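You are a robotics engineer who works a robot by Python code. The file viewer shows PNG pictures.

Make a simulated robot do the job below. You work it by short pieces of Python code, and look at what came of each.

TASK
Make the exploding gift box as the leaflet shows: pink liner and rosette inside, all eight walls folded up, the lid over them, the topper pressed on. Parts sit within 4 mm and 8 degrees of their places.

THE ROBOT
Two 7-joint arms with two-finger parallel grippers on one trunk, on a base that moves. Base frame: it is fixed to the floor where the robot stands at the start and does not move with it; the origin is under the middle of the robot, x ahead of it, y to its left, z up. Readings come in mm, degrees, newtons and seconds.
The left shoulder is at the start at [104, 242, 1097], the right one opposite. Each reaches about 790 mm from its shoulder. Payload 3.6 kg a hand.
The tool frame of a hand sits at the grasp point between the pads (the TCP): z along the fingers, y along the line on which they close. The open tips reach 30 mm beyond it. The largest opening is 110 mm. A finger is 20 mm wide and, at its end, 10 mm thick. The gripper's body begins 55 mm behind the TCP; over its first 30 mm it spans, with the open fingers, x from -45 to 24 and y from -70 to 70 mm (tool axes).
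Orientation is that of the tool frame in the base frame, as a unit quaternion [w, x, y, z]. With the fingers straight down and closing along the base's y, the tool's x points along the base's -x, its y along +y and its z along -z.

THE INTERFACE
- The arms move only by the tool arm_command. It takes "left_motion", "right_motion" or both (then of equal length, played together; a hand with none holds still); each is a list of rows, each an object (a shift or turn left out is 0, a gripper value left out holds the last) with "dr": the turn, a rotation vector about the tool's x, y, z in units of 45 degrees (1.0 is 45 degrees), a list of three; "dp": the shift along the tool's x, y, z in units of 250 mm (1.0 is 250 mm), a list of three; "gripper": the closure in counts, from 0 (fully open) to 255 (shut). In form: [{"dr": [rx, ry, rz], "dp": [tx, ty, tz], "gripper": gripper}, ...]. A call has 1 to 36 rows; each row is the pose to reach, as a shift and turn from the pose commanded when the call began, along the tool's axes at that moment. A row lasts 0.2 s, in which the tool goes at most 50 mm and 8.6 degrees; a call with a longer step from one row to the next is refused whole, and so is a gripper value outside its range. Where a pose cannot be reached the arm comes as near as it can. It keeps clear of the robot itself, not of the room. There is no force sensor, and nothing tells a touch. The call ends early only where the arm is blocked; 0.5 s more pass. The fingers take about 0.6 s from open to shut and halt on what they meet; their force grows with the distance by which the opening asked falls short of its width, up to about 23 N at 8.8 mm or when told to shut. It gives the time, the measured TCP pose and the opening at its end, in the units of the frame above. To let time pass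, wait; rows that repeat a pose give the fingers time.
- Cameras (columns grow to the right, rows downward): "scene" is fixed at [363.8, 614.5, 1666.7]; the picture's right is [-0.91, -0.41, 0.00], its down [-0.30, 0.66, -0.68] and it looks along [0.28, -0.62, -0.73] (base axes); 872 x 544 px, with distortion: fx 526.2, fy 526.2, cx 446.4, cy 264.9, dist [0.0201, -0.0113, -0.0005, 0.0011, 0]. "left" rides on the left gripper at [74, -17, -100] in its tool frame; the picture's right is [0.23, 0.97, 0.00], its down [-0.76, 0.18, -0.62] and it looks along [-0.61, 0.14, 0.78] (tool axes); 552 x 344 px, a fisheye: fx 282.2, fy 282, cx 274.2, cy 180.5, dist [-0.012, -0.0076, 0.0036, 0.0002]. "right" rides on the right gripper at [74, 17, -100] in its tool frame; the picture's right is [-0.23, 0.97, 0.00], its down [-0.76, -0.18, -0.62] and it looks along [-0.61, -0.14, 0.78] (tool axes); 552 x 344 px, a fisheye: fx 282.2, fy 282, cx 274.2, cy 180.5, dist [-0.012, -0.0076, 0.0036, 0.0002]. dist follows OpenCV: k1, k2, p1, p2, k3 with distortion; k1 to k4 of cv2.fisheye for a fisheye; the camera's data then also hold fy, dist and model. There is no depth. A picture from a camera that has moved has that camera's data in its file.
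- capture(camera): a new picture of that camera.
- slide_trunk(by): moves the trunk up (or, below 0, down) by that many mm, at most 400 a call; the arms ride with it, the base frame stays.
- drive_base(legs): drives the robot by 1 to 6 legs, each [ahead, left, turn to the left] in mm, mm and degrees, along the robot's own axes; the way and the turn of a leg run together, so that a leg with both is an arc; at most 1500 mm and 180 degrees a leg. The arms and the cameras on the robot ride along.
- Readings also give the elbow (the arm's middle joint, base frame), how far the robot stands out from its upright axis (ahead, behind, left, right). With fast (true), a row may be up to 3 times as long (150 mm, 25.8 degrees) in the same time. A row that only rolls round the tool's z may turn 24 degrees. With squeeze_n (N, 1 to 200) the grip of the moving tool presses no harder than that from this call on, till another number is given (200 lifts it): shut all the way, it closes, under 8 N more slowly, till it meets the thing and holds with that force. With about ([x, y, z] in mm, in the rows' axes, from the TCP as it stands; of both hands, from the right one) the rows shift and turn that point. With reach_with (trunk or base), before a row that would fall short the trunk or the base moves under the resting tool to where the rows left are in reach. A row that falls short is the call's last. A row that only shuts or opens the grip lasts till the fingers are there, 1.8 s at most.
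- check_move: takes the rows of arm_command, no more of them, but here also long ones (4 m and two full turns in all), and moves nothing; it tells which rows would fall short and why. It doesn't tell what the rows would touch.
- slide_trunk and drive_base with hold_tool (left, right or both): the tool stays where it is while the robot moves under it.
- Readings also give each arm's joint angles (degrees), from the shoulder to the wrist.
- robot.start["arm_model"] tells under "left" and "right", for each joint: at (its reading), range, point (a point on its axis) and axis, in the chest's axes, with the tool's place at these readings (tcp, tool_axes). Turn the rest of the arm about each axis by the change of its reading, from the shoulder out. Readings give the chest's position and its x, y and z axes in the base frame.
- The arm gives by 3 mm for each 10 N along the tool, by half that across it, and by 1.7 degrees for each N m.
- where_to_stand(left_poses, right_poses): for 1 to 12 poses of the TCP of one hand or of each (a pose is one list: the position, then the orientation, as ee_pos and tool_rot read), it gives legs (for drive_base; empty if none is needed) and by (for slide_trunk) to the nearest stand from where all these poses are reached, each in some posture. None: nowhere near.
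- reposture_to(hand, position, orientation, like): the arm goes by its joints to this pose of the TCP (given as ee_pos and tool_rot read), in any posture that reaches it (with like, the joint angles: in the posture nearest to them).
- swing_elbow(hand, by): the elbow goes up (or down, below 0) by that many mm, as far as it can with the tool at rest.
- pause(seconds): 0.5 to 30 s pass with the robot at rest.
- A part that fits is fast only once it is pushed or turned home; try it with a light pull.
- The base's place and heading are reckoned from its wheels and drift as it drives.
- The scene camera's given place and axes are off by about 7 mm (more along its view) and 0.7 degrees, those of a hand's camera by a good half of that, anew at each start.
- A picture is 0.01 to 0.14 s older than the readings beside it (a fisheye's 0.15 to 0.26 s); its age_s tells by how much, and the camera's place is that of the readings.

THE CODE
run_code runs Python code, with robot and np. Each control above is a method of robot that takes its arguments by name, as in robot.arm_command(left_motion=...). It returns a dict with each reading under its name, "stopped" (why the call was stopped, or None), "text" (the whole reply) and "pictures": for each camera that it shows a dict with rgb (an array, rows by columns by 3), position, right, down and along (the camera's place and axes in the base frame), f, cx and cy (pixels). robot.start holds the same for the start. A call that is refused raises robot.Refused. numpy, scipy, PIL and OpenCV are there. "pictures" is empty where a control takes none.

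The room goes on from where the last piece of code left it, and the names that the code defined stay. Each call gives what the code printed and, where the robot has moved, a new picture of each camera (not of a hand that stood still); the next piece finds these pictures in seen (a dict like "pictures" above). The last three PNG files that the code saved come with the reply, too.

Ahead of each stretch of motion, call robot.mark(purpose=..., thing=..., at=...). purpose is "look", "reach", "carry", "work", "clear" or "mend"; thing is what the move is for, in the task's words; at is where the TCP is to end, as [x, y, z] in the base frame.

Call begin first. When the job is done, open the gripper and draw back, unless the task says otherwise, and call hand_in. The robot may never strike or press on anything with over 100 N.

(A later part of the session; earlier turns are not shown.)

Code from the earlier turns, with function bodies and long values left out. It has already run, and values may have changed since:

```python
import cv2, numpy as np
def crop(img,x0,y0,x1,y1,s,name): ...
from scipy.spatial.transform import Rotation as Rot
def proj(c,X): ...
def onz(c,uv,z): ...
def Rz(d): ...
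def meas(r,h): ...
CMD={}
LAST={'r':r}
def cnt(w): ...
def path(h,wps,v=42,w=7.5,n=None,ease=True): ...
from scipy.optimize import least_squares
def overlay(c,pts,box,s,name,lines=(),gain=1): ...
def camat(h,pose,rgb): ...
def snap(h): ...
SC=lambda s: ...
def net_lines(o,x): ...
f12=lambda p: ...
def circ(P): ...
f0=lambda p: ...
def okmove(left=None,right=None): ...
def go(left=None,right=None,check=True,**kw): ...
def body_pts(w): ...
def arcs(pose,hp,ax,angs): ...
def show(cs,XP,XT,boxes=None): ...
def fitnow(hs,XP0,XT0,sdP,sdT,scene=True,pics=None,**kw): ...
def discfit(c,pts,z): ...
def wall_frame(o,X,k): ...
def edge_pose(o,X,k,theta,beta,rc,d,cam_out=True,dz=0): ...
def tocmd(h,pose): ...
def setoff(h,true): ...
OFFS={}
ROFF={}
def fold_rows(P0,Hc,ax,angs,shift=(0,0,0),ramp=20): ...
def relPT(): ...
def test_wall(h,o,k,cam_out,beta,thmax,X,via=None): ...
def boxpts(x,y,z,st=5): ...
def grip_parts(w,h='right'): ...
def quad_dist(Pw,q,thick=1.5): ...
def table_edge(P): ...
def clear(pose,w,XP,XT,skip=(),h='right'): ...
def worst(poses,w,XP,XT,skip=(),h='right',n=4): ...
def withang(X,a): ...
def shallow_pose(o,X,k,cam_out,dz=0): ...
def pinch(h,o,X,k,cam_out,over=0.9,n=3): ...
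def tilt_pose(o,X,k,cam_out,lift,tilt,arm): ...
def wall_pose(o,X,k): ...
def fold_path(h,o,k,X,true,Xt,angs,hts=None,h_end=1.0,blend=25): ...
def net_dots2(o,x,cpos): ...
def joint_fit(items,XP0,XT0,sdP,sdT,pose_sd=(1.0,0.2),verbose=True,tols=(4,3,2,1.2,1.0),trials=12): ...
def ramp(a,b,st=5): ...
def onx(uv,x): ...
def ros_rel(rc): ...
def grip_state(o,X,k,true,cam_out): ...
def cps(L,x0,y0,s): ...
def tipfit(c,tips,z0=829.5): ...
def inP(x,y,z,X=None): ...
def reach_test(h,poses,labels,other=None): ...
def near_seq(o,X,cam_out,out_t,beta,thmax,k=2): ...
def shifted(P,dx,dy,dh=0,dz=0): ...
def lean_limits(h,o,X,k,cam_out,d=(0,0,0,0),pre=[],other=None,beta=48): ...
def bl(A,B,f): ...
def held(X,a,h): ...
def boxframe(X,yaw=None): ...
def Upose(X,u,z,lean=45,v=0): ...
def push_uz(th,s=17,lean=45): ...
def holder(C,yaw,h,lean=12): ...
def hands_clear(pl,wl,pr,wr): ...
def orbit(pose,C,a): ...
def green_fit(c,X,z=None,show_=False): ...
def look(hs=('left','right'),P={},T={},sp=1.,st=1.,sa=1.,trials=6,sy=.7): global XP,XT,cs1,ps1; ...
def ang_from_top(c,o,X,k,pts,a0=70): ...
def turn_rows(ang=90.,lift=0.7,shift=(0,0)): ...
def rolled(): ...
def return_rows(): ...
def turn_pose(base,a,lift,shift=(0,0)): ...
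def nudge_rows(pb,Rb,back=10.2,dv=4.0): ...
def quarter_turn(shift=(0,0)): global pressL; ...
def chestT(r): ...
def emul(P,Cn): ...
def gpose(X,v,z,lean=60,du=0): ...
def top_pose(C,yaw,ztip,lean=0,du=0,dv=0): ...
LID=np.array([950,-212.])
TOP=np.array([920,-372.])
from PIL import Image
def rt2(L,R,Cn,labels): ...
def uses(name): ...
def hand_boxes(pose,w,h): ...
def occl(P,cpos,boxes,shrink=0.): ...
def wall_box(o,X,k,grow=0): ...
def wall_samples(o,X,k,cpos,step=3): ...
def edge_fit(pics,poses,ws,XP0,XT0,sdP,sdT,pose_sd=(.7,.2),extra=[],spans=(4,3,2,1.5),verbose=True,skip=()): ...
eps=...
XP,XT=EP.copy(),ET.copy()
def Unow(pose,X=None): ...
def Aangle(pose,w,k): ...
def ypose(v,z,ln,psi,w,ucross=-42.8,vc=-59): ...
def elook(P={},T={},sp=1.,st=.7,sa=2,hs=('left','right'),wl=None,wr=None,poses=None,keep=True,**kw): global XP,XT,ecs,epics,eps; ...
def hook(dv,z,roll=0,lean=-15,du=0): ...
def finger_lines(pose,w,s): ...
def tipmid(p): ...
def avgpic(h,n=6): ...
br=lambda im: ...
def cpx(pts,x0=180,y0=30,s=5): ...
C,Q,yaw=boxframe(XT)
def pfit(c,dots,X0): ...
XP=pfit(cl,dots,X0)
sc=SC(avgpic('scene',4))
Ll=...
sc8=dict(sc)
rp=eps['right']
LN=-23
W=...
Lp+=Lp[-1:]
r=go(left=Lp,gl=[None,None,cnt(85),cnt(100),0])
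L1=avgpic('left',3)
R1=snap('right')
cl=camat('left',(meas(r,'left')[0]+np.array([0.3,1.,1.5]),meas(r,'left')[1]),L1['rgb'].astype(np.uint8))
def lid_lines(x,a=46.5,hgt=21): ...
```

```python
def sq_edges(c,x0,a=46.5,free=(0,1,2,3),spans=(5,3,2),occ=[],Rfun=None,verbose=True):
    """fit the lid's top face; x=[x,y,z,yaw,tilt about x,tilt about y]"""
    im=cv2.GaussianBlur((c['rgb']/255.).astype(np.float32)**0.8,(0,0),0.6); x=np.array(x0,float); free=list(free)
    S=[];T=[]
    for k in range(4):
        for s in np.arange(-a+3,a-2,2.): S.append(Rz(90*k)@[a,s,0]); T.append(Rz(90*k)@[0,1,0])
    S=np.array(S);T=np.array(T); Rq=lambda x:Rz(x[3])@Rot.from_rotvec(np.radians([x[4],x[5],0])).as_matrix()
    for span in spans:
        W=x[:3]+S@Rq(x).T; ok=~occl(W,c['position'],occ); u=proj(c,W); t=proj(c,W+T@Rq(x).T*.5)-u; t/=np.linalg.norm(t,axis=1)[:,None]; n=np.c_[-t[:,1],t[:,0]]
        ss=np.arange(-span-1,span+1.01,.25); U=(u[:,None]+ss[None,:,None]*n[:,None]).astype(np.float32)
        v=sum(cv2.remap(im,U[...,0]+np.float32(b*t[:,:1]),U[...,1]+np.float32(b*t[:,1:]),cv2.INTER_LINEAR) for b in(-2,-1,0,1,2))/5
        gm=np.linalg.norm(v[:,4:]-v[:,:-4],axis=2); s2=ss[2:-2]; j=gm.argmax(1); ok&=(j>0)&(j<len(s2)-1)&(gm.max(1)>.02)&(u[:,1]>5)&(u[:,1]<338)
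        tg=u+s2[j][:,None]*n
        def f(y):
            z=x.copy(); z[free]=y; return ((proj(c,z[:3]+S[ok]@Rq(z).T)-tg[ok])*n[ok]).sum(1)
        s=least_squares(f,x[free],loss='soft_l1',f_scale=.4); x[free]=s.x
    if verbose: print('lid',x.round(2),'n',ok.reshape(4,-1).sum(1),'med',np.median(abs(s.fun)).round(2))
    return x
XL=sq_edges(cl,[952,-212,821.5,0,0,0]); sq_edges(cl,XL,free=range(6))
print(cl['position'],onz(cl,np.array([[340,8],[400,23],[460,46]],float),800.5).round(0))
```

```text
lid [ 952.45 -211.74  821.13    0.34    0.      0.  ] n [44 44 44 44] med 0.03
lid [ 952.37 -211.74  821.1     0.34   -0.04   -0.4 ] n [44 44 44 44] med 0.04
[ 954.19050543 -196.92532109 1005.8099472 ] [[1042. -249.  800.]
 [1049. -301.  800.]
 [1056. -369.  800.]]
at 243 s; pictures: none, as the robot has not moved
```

```python
OFFS['left']=meas(r,'left')[0]+np.array([0.3,1.,1.5])-CMD['left'][0]; print(OFFS['left'])
gL=top_pose(XL[:2],XL[3],807.8,lean=LN,du=-5)
Lp=path('left',[tocmd('left',top_pose(XL[:2],XL[3],835,lean=LN,du=-7)),tocmd('left',gL)],v=16,w=5)
r=go(left=Lp+Lp[-1:],gl=[0]*(len(Lp)-1)+[cnt(104),cnt(100)],squeeze_n=14)
r=go(left=[CMD['left']],gl=cnt(80))
L2=avgpic('left',3); mL=meas(r,'left')
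cl=camat('left',(mL[0]+np.array([0.3,1.,1.5]),mL[1]),L2['rgb'].astype(np.uint8))
XL2=sq_edges(cl,XL,occ=hand_boxes((mL[0]+np.array([0.3,1.,1.5]),mL[1]),93,'left')); XL3=sq_edges(cl,XL2,free=range(6),occ=hand_boxes((mL[0]+np.array([0.3,1.,1.5]),mL[1]),93,'left'))
overlay(cl,[],(60,0,500,290),2.8,'a.png',lid_lines(XL2)[:1])
```

```text
[1.04842206 0.6        3.22920779]
left t 245.0 pos [ 935.9 -212.2  833. ] err [0.9 0.2 1.5] rot err [-0.4  0.   0. ] w 100.1 q [94.2, 37.3, -92.2, 65.9, -133.4, 76.7, 31.9] elb [647.3, -23.0, 1061.2]
left t 246.2 pos [ 933.9 -212.8  832.6] err [-1.1 -0.4  1.1] rot err [-0.4  0.   0. ] w 90.7 q [94.2, 37.4, -92.2, 66.1, -133.5, 76.8, 32.0] elb [647.3, -23.0, 1061.2]
lid [ 950.52 -211.93  820.76    0.37    0.      0.  ] n [44 31 44 31] med 0.21
lid [ 950.49 -211.9   820.76    0.38   -0.09   -0.12] n [44 31 44 31] med 0.23
at 246 s; pictures: scene, left, a.png
```

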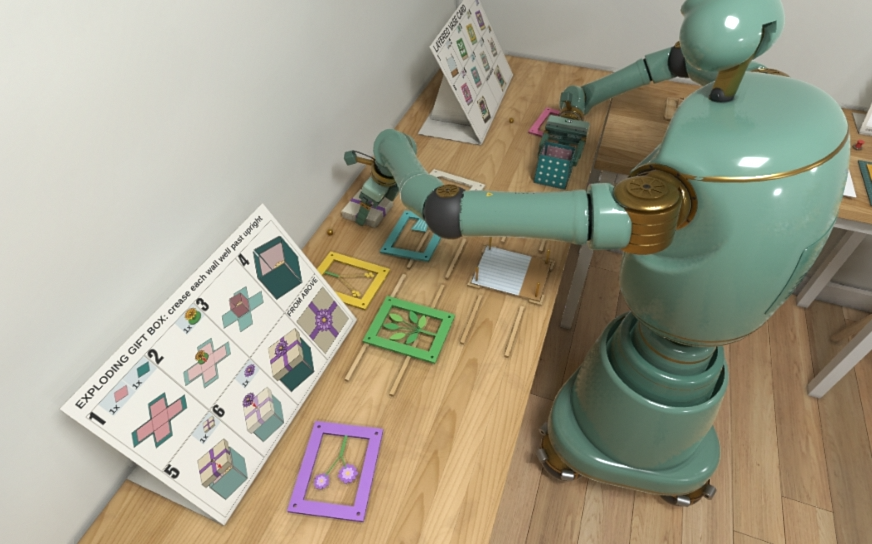

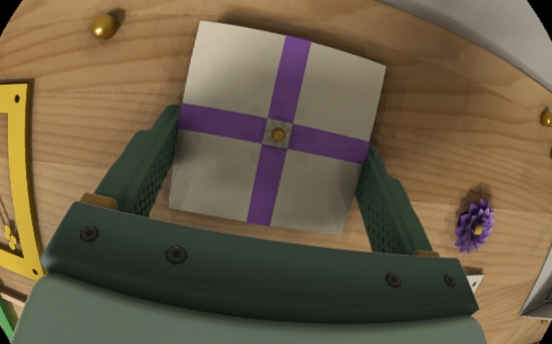

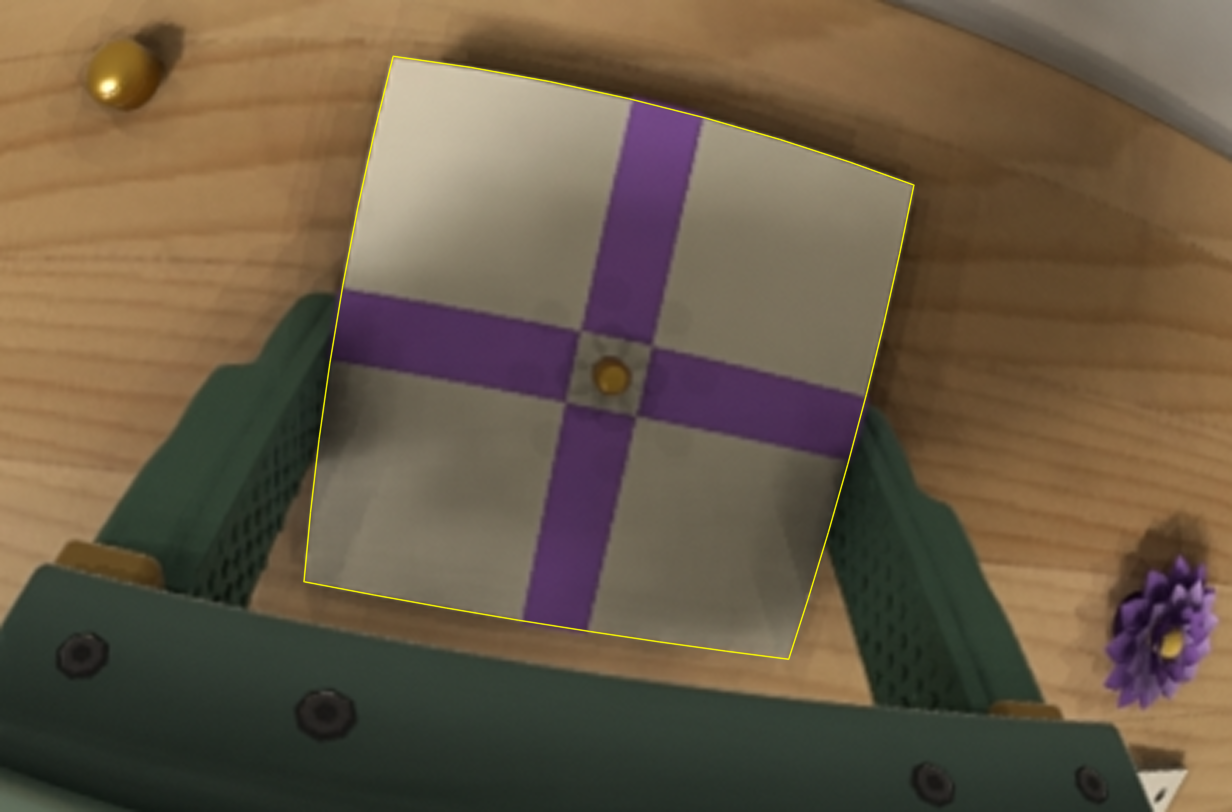

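```python
hp_=(mL[0]+np.array([0.3,1.,1.5]),mL[1])
LID_p=hp_[1].T@(XL2[:3]-hp_[0]); LID_R=hp_[1].T@Rz(XL2[3])
def lid_hand(c,z,yw):
    R=Rz(yw)@LID_R.T; return np.array([c[0],c[1],z])-R@LID_p,R
print(LID_p.round(1))
W=[lid_hand((948,-214),850,0.4),lid_hand((915,-240),915,0.7),lid_hand((760,-375),960,2),lid_hand((610,-505),948,3.5),lid_hand(C,922,yaw)]
OFFS['left']=np.array([0.2,1.2,3.8])
Lp=path('left',[tocmd('left',p) for p in W],v=30,w=5); Lp+=Lp[-1:]
print(len(Lp))
robot.mark(purpose='carry',thing='lid',at=[float(x) for x in tocmd('left',lid_hand(C,884.7,yaw))[0]])
r=go(left=Lp)
print(r['right_width'],r['right_ee_pos'])
L3=avgpic('left',3); R3=avgpic('right',3); mL=meas(r,'left')
Image.fromarray(cv2.resize(br(R3['rgb']),None,fx=2.5,fy=2.5,interpolation=cv2.INTER_CUBIC)).save('b.png')
```

```text
[ 9.8  0.1 18.6]
22
left t 251.0 pos [ 556.6 -535.   933.8] err [-0.7  0.7  2.3] rot err [-0.3 -0.2  0.2] w 90.7 q [109.7, -11.2, -94.3, 91.2, -143.8, 119.4, 83.6] elb [600.1, -277.1, 1132.2]
83.0 [577.3, -585.3, 845.2]
at 251 s; pictures: scene, left, b.png
```

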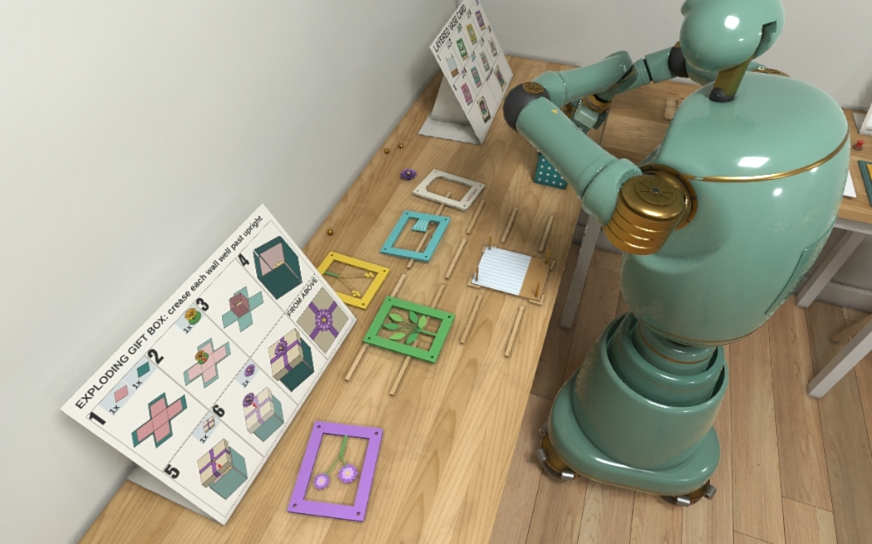

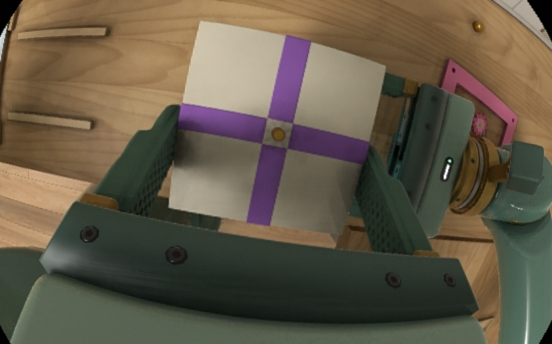

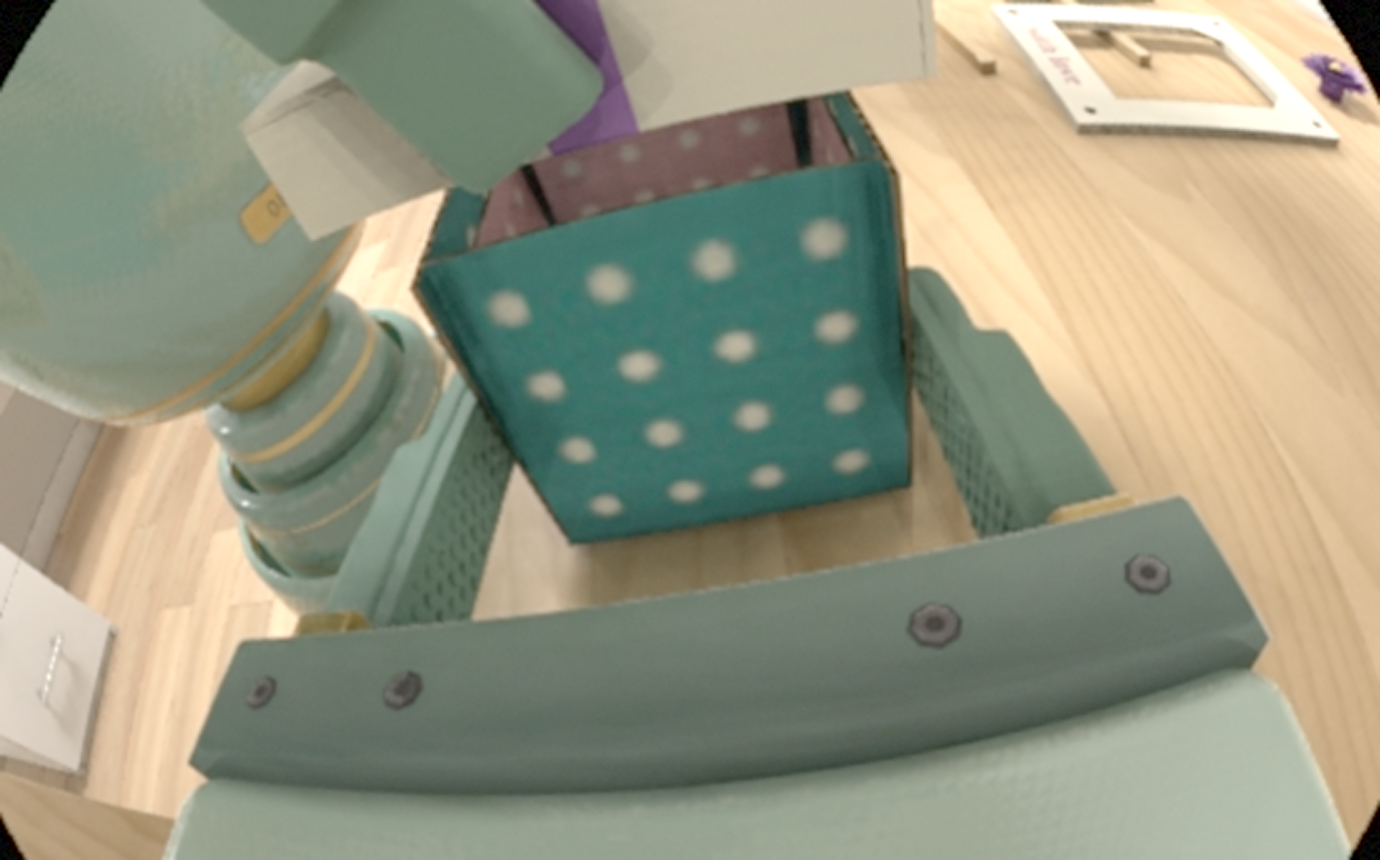

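```python
cr=camat('right',eps['right'],R3['rgb'].astype(np.uint8))
hp_=(mL[0]+np.array([0.3,1.,1.5]),mL[1]); lc=hp_[0]+hp_[1]@LID_p; lR=hp_[1]@LID_R
print('kinematic lid rel box',(Q.T@(lc-C)).round(1),np.degrees(Rot.from_matrix(Q.T@lR).as_rotvec()).round(2))
def lidfit_r(c,pts,obs,x0,hgt=20.5,s=2.5):
    obs=(np.array(obs,float)+.5)/s-.5; pts=np.array(pts,float)
    def f(x):
        P=pts.copy(); P[:,2]*=x[6]
        return np.r_[(proj(c,C+(x[:3]+P@Rot.from_rotvec(np.radians(x[3:6])).as_matrix().T)@Q.T)-obs).ravel()/.5,(x[:3]-x0[:3])/2,(x[3:6]-x0[3:6])/.4,(x[6]-hgt)/.7]
    s_=least_squares(f,np.r_[x0,hgt]); print(s_.x.round(2),s_.fun.round(1)); return s_.x
x0=np.r_[Q.T@(lc-C),np.degrees(Rot.from_matrix(Q.T@lR).as_rotvec())]
xl=lidfit_r(cr,[(-46.5,-46.5,-1),(-46.5,-46.5,0),(46.5,-46.5,-1),(-6,-46.5,-1),(6,-46.5,-1)],[(312,240),(241,127),(935,77),(553,156),(637,133)],x0)
lc2=C+Q@xl[:3]
overlay(cr,[],(60,0,420,240),3.5,'a.png',lid_lines([*lc2,yaw+xl[5]],hgt=xl[6])+net_lines('T',XT),gain=1.6)
```

```text
kinematic lid rel box [ -0.6   0.5 120. ] [-0.29 -0.22  0.2 ]
[ -2.24   3.14 121.56  -0.5   -0.4    0.07  21.94] [ 0.  -0.1 -0.3  1.  -0.1  1.1 -0.5 -0.8  0.8 -0.9 -0.8  1.3  0.8 -0.5
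 -0.4 -0.3  2.1]
at 251 s; pictures: a.png
```

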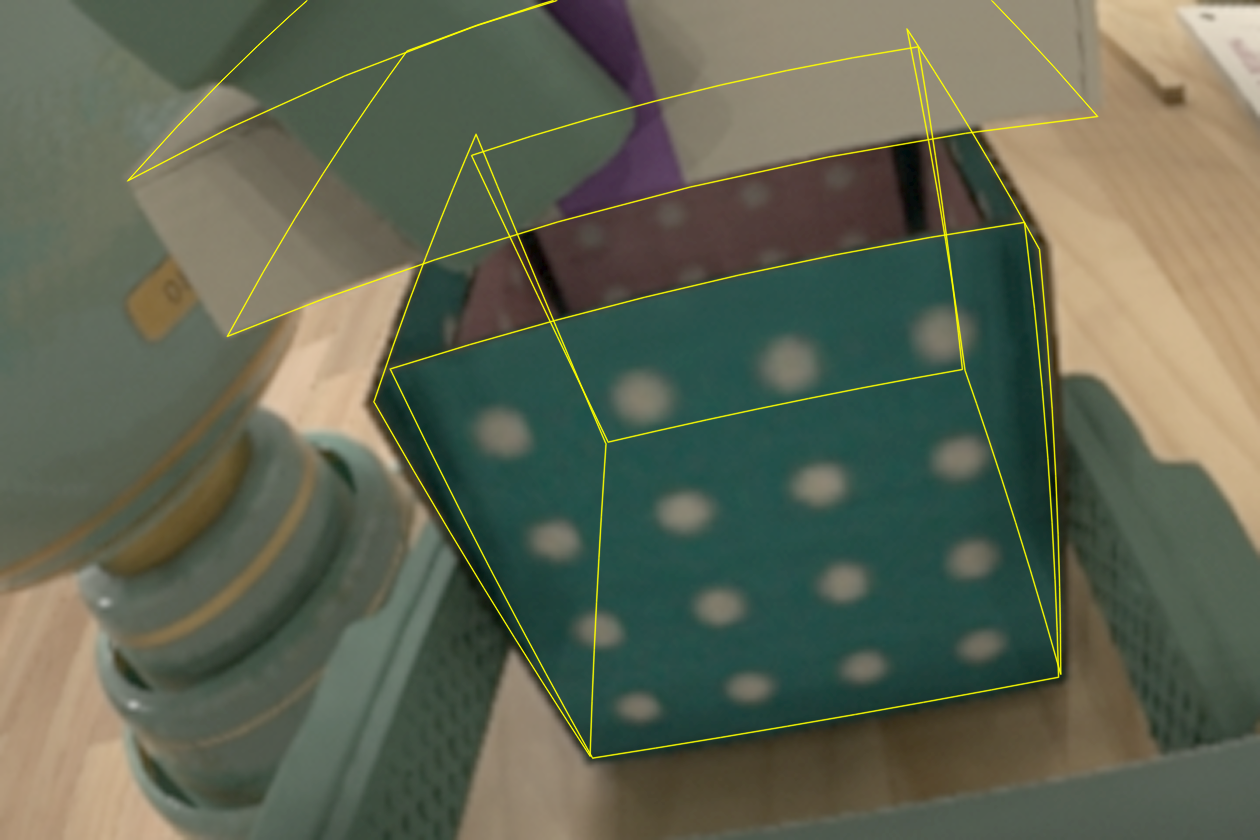

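```python
pl,Rl=CMD['left']
Rl2=Rot.from_rotvec(np.radians(Q@[0.3,0.25,-0.15])).as_matrix()@Rl
d=Q@[1.4,-1.0,0]
Lp=[(pl+d*f+[0,0,-z],Rl2) for f,z in [(.5,3),(1,8),(1,14),(1,20),(1,26),(1,31),(1,34),(1,34)]]
r=go(left=Lp)
print(r['right_width'],r['right_ee_pos'])
L3=avgpic('left',3); R3=avgpic('right',4); mL=meas(r,'left')
Image.fromarray(cv2.resize(br(R3['rgb'])[0:240,60:420],None,fx=3.5,fy=3.5,interpolation=cv2.INTER_CUBIC)).save('b.png')
```

```text
left t 252.7 pos [ 557.1 -535.6  901.2] err [-1.7  1.   3.7] rot err [-0.2 -0.3  0.3] w 90.7 q [106.7, -11.9, -97.9, 90.1, -144.2, 115.6, 86.2] elb [601.1, -276.8, 1114.2]
83.0 [577.3, -585.4, 845.2]
at 253 s; pictures: scene, left, b.png
```

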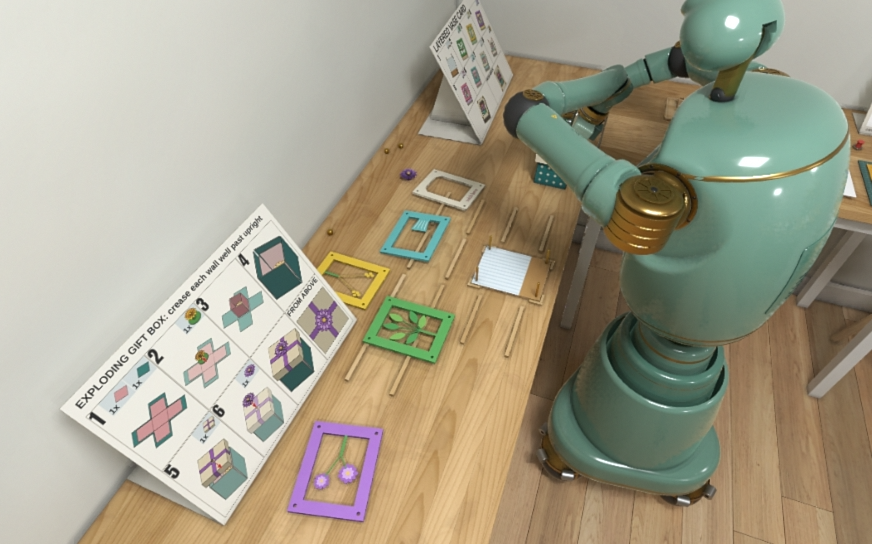

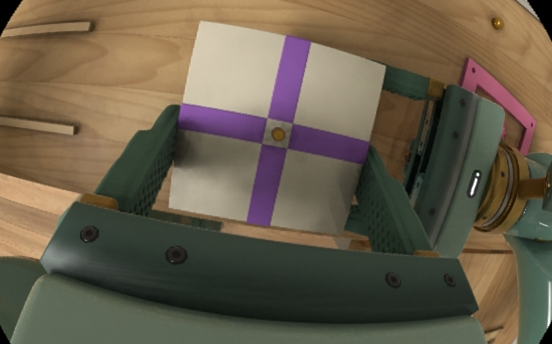

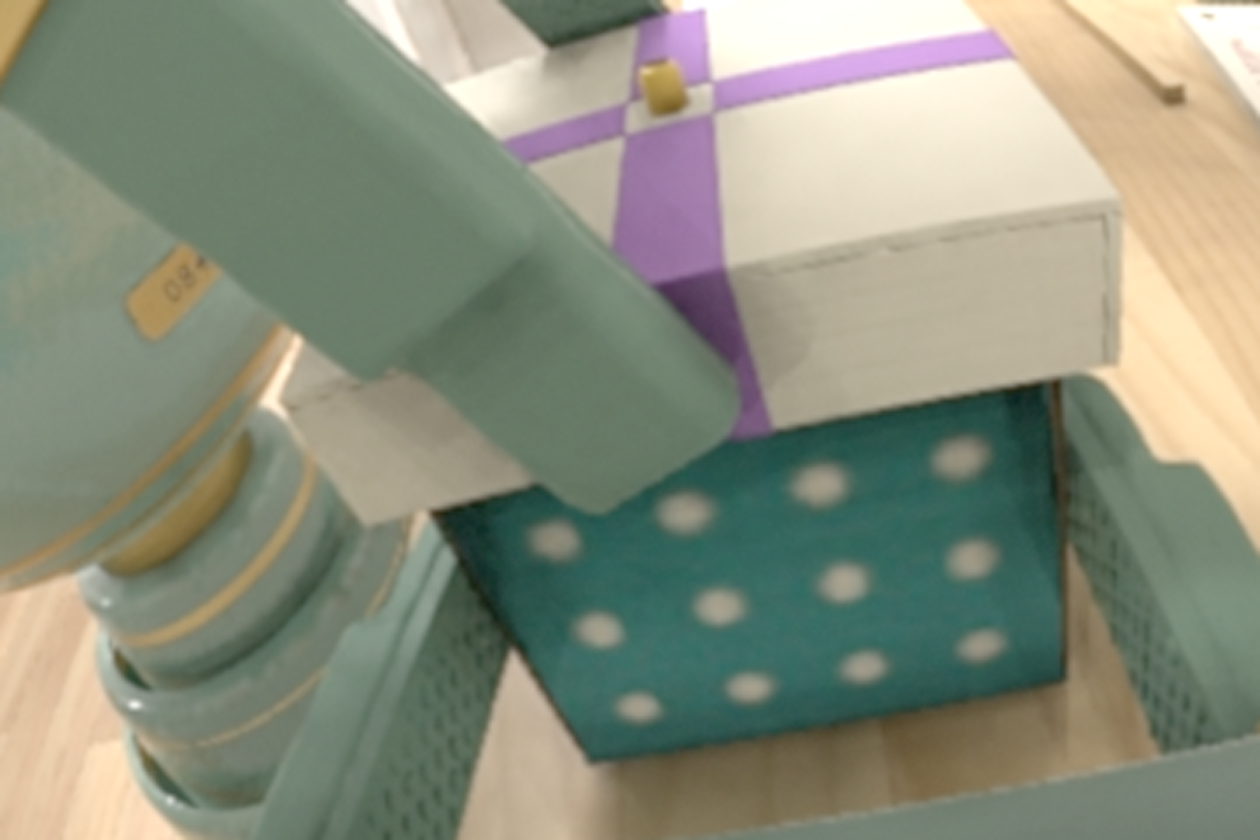

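```python
cr=camat('right',eps['right'],R3['rgb'].astype(np.uint8))
hp_=(mL[0]+np.array([0.3,1.,1.5]),mL[1]); lc=hp_[0]+hp_[1]@LID_p; lR=hp_[1]@LID_R
x0=np.r_[Q.T@(lc-C),np.degrees(Rot.from_matrix(Q.T@lR).as_rotvec())]; print('kin',x0.round(2))
def lidfit2(c,feats,x0,a0=45.8,off=(60,0),s=3.5,sa=.5):
    obs=(np.array([f[1] for f in feats],float)+.5)/s-.5+off
    def pts(x):
        a,h,b=x[6],x[7],x[8]; return np.array([eval(f[0],dict(a=a,h=h,b=b)) for f in feats],float)
    def f(x):
        return np.r_[(proj(c,C+(x[:3]+pts(x)@Rot.from_rotvec(np.radians(x[3:6])).as_matrix().T)@Q.T)-obs).ravel()/.5,(x[:3]-x0[:3])/3,(x[3:6]-x0[3:6])/.5,(x[6]-a0)/sa,(x[7]-21.7)/1,(x[8]-6)/.5]
    s_=least_squares(f,np.r_[x0[:6],a0,21.7,6]); print(s_.x.round(2),s_.fun.round(1)); return s_.x
feats=[('-a,-a,-h',(366,527)),('-a,-a,0',(280,401)),('a,-a,-h',(1118,362)),('a,-a,0',(1119,199)),('b,-a,0',(724,267)),('b,-a,-h',(774,432)),('a,-b,0',(1014,56)),('a,b,0',(990,30)),('b,a,0',(705,9)),('b,b,0',(712,82)),('b,-b,0',(714,113)),('-b,-b,0',(624,137)),('-b,b,0',(627,103))]
xl=lidfit2(cr,feats,x0); xl2=lidfit2(cr,feats,x0,sa=3)
lc2=C+Q@xl[:3]
overlay(cr,np.array([lc2,lc2+[0,0,6],lc2+[0,0,8]]),(60,0,420,240),3.5,'a.png',lid_lines([*lc2,yaw+xl[5]],a=xl[6],hgt=xl[7])+net_lines('T',XT),gain=1.6)
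```

```text
kin [-0.14 -0.06 87.39  0.08 -0.01  0.15]
[-0.26 -0.07 91.24  0.16 -0.57 -0.04 45.88 21.98  6.04] [ 1.  -0.2 -1.8  0.1  0.3  1.4  0.5 -1.1  0.6  0.7 -0.1 -2.  -1.   1.2
 -0.8  0.1  0.4 -1.3 -0.4  0.2 -0.2  0.5  0.3 -0.   0.9  0.5 -0.  -0.
  1.3  0.2 -1.1 -0.4  0.2  0.3  0.1]
[-0.33  0.54 91.    0.16 -0.57 -0.04 46.1  22.08  6.06] [ 1.  -0.2 -1.8  0.1  0.3  1.4  0.5 -1.1  0.6  0.7 -0.1 -2.  -1.   1.2
 -0.8  0.1  0.4 -1.3 -0.4  0.2 -0.2  0.5  0.3 -0.   0.9  0.5 -0.1  0.2
  1.2  0.2 -1.1 -0.4  0.1  0.4  0.1]
at 253 s; pictures: a.png
```

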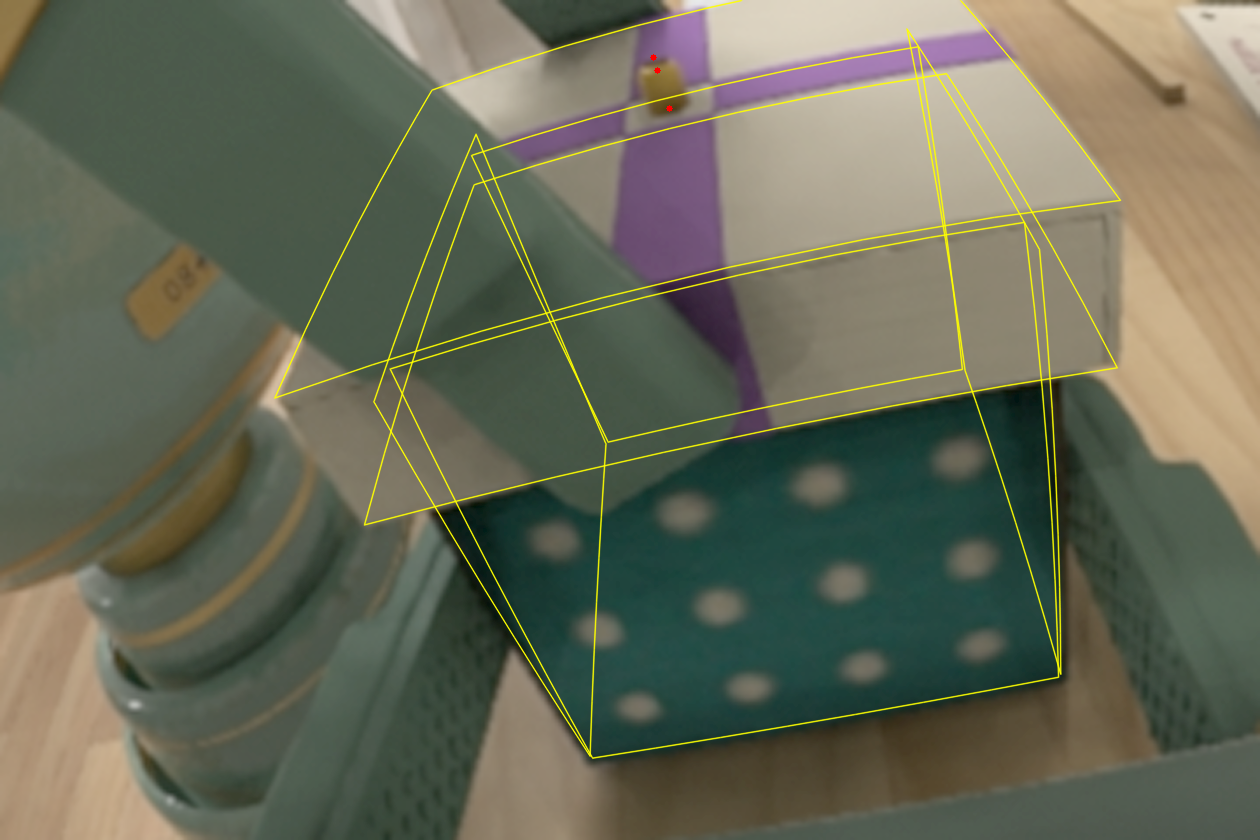

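```python
pl,Rl=CMD['left']
zs=[2.5,5,6.8,7.3,7.3,7.3,7.3,7.3,8.3,9.6,11,11.8,11.8]
Lp=[(pl+[0,0,-z],Rl) for z in zs]
gr=[None]*4+[cnt(86.5),cnt(90),cnt(94),cnt(100)]
robot.mark(purpose='work',thing='lid (press home)',at=[float(x) for x in Lp[-1][0]])
r=go(left=Lp,right=[CMD['right']],gr=gr)
L3=avgpic('left',3); R3=avgpic('right',4); mL=meas(r,'left')
Image.fromarray(cv2.resize(br(R3['rgb'])[0:240,60:420],None,fx=3.5,fy=3.5,interpolation=cv2.INTER_CUBIC)).save('b.png')
```

```text
left t 255.4 pos [ 558.6 -537.   895.3] err [-0.2 -0.4  9.6] rot err [-0.3 -0.5  0.2] w 90.7 q [106.0, -12.0, -98.5, 90.0, -144.8, 115.1, 86.8] elb [601.2, -278.7, 1112.5]
right t 255.4 pos [ 576.2 -585.6  845. ] err [ 0.   1.7 -2.8] rot err [ 0.1  0.2 -0.1] w 100.0 q [91.2, 45.8, -111.2, 80.6, -33.3, 82.3, -141.1] elb [346.3, -822.5, 1040.0]
at 255 s; pictures: scene, right, left, b.png
```

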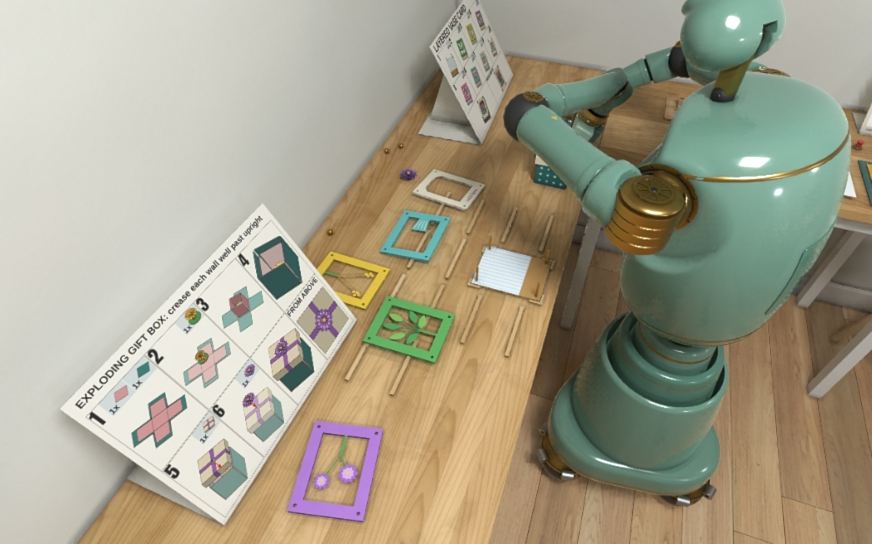

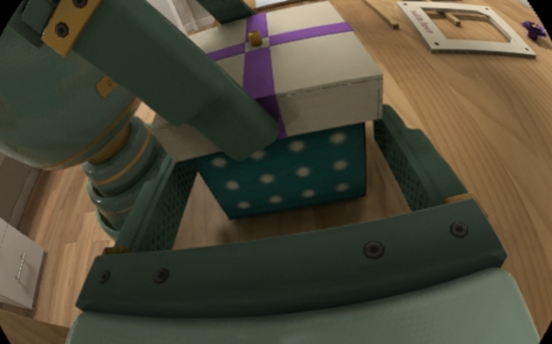

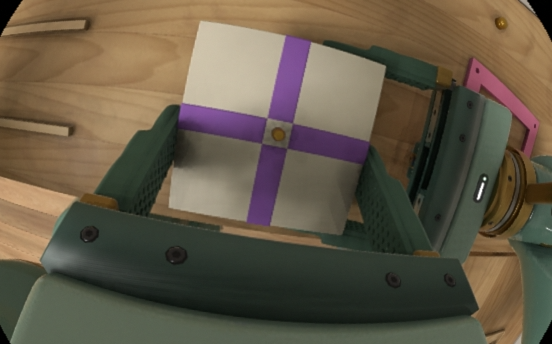

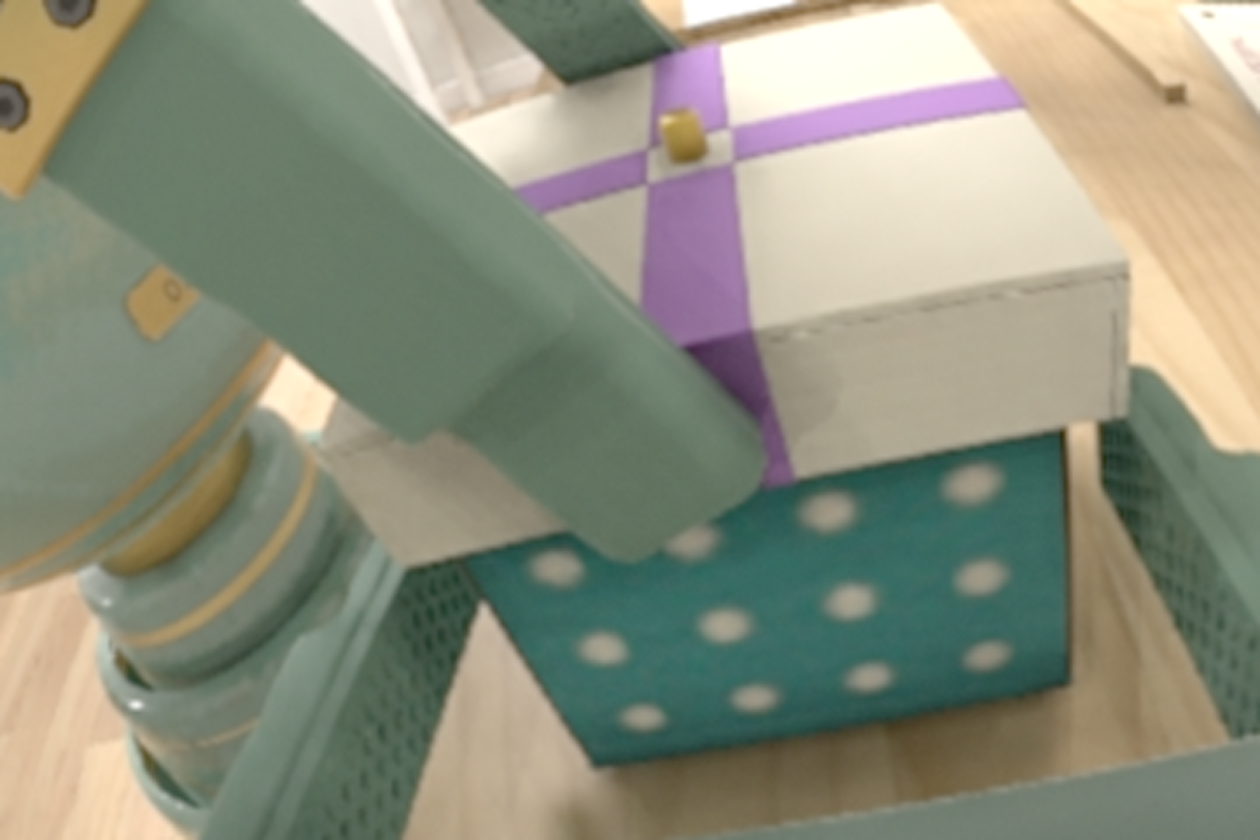

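```python
cr=camat('right',eps['right'],R3['rgb'].astype(np.uint8))
def boxfit(c,dots,corners,X0,k=3,off=(60,0),s=3.5):
    obs=(np.array(dots,float)+.5)/s-.5+off; cobs=(np.array(corners,float)+.5)/s-.5+off
    u=proj(c,net_dots2('T',X0,c['position'])); idx=np.array([16*k+np.argmin(np.linalg.norm(u[16*k:16*k+16]-d,axis=1)) for d in obs])
    def mk(x): X=X0.copy(); X[[0,1,2,5,6+k]]=x; return X
    def f(x):
        X=mk(x); H,Qw=wall_pose('T',X,k); cc=np.array([H+Qw@[0,sg*41,-1.5] for sg in(-1,1)])
        return np.r_[(proj(c,net_dots2('T',X,c['position'])[idx])-obs).ravel()/.3,(proj(c,cc)-cobs).ravel()/1.,(x[2]-802)/.3]
    s_=least_squares(f,X0[[0,1,2,5,6+k]],loss='soft_l1'); print(idx,s_.x.round(2),np.abs(s_.fun).mean().round(2)); return mk(s_.x)
X0=XT.copy(); X0[6:]=88.6
XB=boxfit(cr,[(556,569),(828,511),(972,484),(603,648),(725,625),(850,602),(980,577),(642,716),(755,698),(869,678),(986,656)],[(594,768),(1070,684)],X0)
print('box moved',(Q.T@(XB[:3]-C)).round(2))
feats=[('-a,-a,-h',(408,570)),('-a,-a,0',(318,452)),('a,-a,-h',(1127,414)),('a,-a,0',(1130,261)),('a,a,0',(941,4)),('b,-a,0',(750,331)),('b,-a,-h',(795,480)),('a,-b,0',(1028,105)),('a,b,0',(1003,77)),('b,a,0',(719,43)),('-b,a,0',(653,61)),('b,b,0',(732,128)),('b,-b,0',(734,161)),('-b,-b,0',(646,185)),('-b,b,0',(647,150))]
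xl=lidfit2(cr,feats,np.array([0,0,85,0,0,0.]),a0=45.9,sa=.3)
print('lid rel box',(xl[:3]-Q.T@(XB[:3]-C)).round(2),'yaw',round(yaw+xl[5]-XB[5],2))
lc2=C+Q@xl[:3]
overlay(cr,net_dots2('T',XB,cr['position'])[48:],(60,0,420,240),3.5,'a.png',lid_lines([*lc2,yaw+xl[5]],a=xl[6],hgt=xl[7])+net_lines('T',XB),gain=1.6)
```

```text
[56 58 59 52 53 54 55 48 49 50 51] [ 574.34 -534.76  802.04    3.96   91.96] 0.76
box moved [ 0.43 -1.19  0.06]
[ 0.65 -0.68 83.54  0.22 -0.94  0.06 45.88 22.22  5.99] [-2.  -0.  -0.9  0.1 -0.4  1.1  0.1 -0.6 -0.4 -2.3  1.3 -0.3  1.2 -0.5
 -2.   1.4 -1.2 -0.5  0.9  0.5  1.4 -0.1 -1.   0.3  0.   1.1  1.   0.
  1.6 -0.4  0.2 -0.2 -0.5  0.4 -1.9  0.1 -0.1  0.5 -0. ]
lid rel box [ 0.22  0.51 83.49] yaw -0.03
at 255 s; pictures: a.png
```

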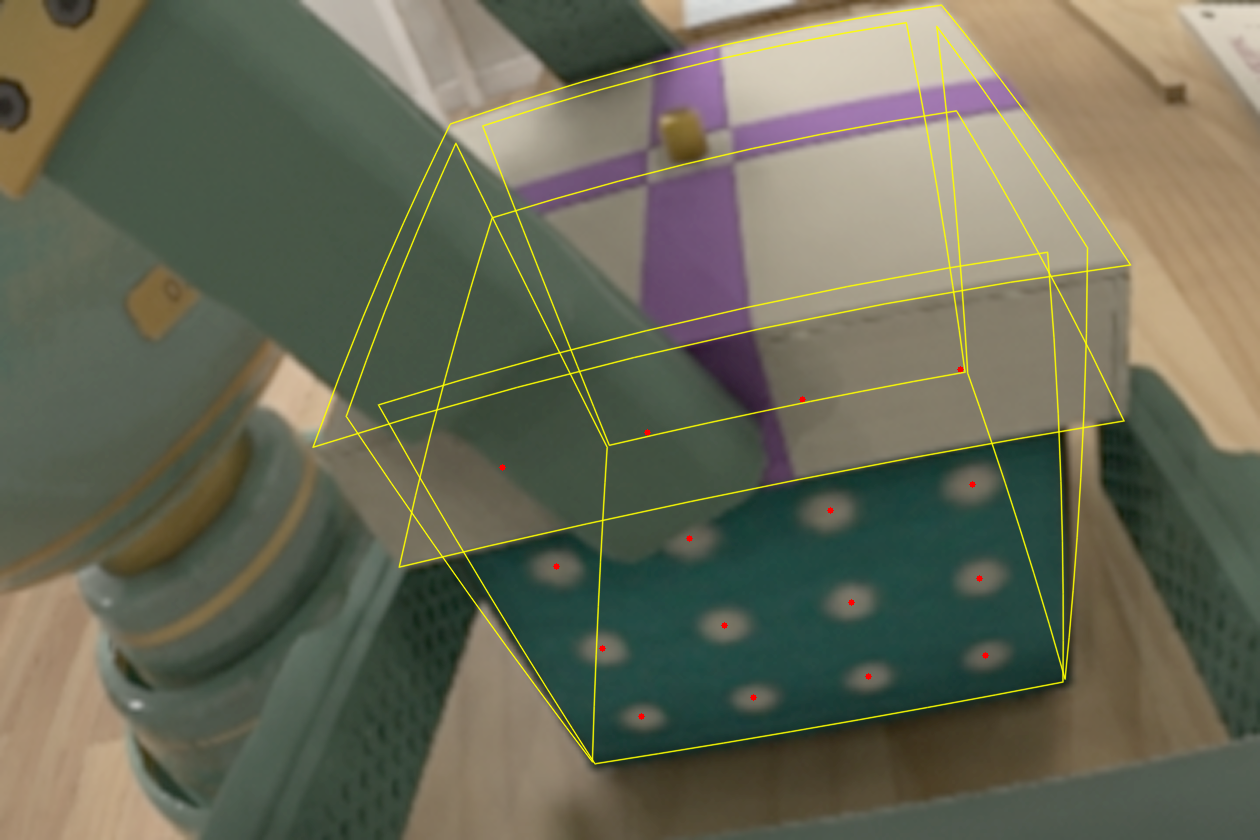

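```python
pl,Rl=CMD['left']
Lp=[(pl+[0,0,z],Rl) for z in (2.5,4.8,6.0,6.3,6.3)]
robot.mark(purpose='clear',thing='lid',at=[float(x) for x in pl+[0,0,50]])
r=go(left=Lp)
R3=avgpic('right',4); mL=meas(r,'left')
Image.fromarray(cv2.resize(br(R3['rgb'])[0:240,60:420],None,fx=3.5,fy=3.5,interpolation=cv2.INTER_CUBIC)).save('b.png')
```

```text
left t 256.5 pos [ 558.7 -536.9  895.6] err [-0.1 -0.3  3.6] rot err [-0.2 -0.4  0.2] w 90.7 q [106.1, -11.9, -98.4, 90.2, -144.6, 115.1, 86.7] elb [600.3, -275.5, 1115.5]
at 257 s; pictures: scene, b.png
```

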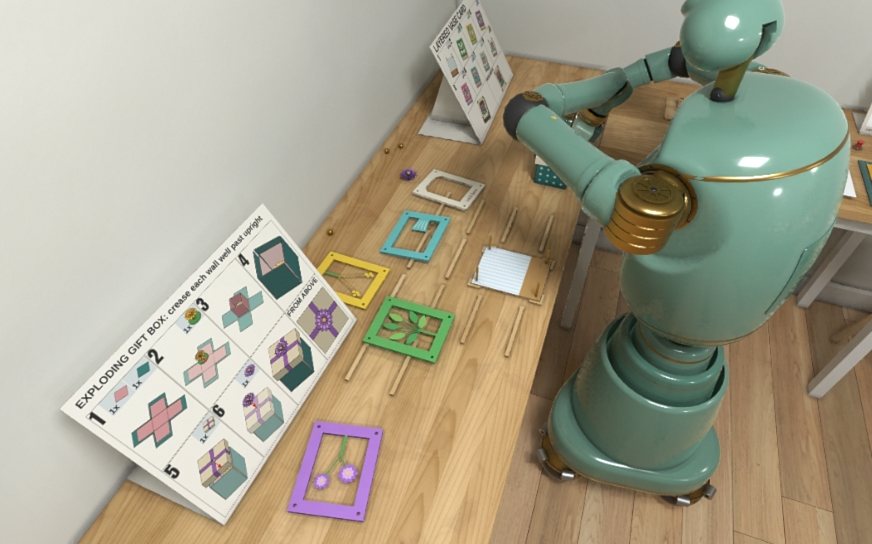

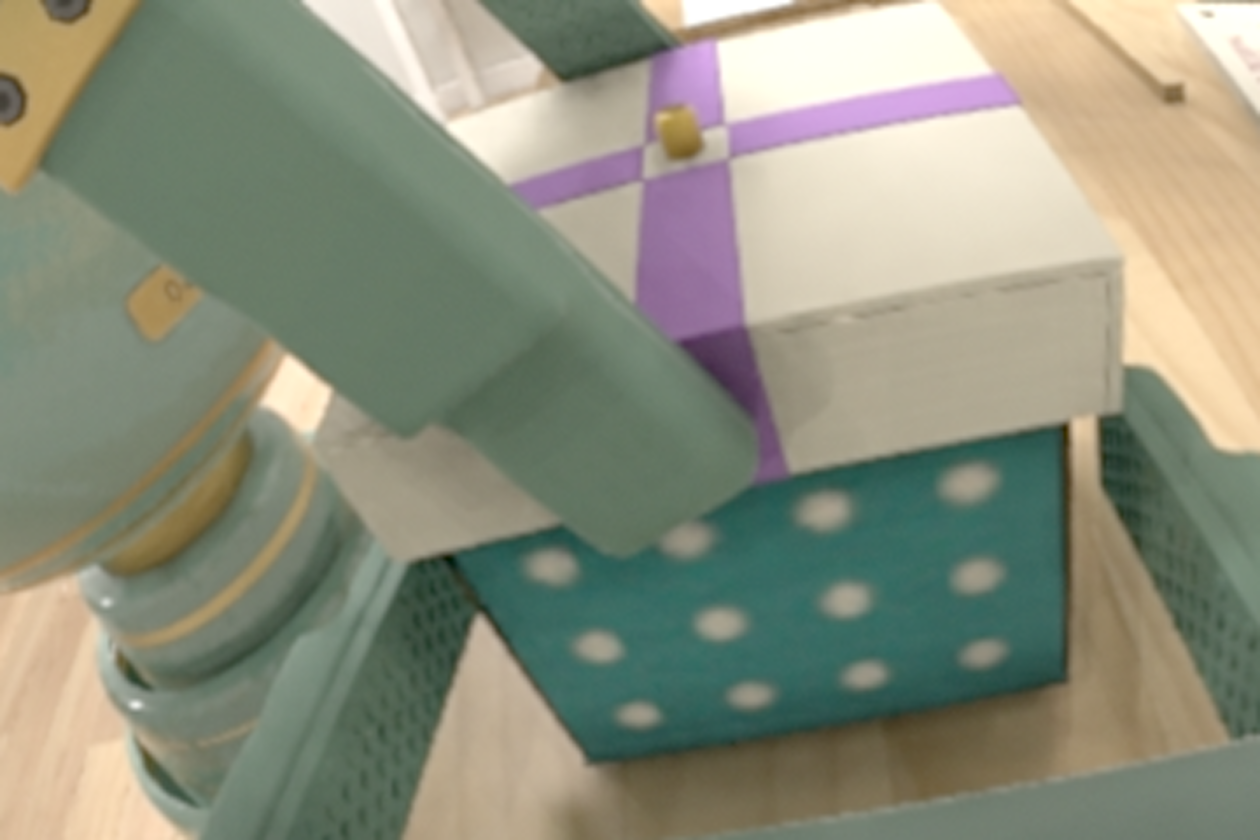

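```python
cr=camat('right',eps['right'],R3['rgb'].astype(np.uint8))
XB=boxfit(cr,[(551,568),(824,511),(969,483),(598,647),(720,623),(846,600),(976,575),(638,715),(750,695),(864,675),(982,654)],[(589,764),(1066,681)],XB)
feats=[('-a,-a,-h',(400,563)),('-a,-a,0',(311,445)),('a,-a,-h',(1121,410)),('a,-a,0',(1124,257)),('a,a,0',(937,1)),('b,-a,0',(745,327)),('b,-a,-h',(790,476)),('a,-b,0',(1022,102)),('a,b,0',(998,74)),('b,a,0',(715,40)),('-b,a,0',(650,58)),('b,b,0',(728,125)),('b,-b,0',(730,157)),('-b,-b,0',(642,181)),('-b,b,0',(644,146))]
xl=lidfit2(cr,feats,np.array([0,0,85,0,0,0.]),a0=45.9,sa=.3)
print('lid rel box',(xl[:3]-Q.T@(XB[:3]-C)).round(2),'yaw',round(yaw+xl[5]-XB[5],2))
sA=avgpic('scene',10)['rgb']
crop(sA.astype(np.uint8),190,270,370,460,6,'a.png')
crop(br(R3['rgb']),505,8,552,52,16,'b.png')
crop(br(L1['rgb']),410,155,475,225,12,'c.png')
```

```text
[56 58 59 52 53 54 55 48 49 50 51] [ 573.66 -534.32  802.48    4.07   91.18] 0.81
[ 0.16 -0.26 84.13  0.28 -0.57  0.09 45.88 22.12  5.99] [-1.2  0.6 -0.2  0.5 -0.3  1.1  0.3 -0.5 -0.1 -1.7  0.9 -1.   0.4 -1.1
 -1.2  1.5 -0.8 -0.2  1.1  0.5  1.  -0.2 -1.2 -0.1 -0.3  1.2  0.7 -0.1
  0.9 -0.4  0.1 -0.1 -0.3  0.6 -1.1  0.2 -0.1  0.4 -0. ]
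lid rel box [ 0.38  0.45 83.63] yaw -0.12
at 257 s; pictures: a.png, b.png, c.png
```

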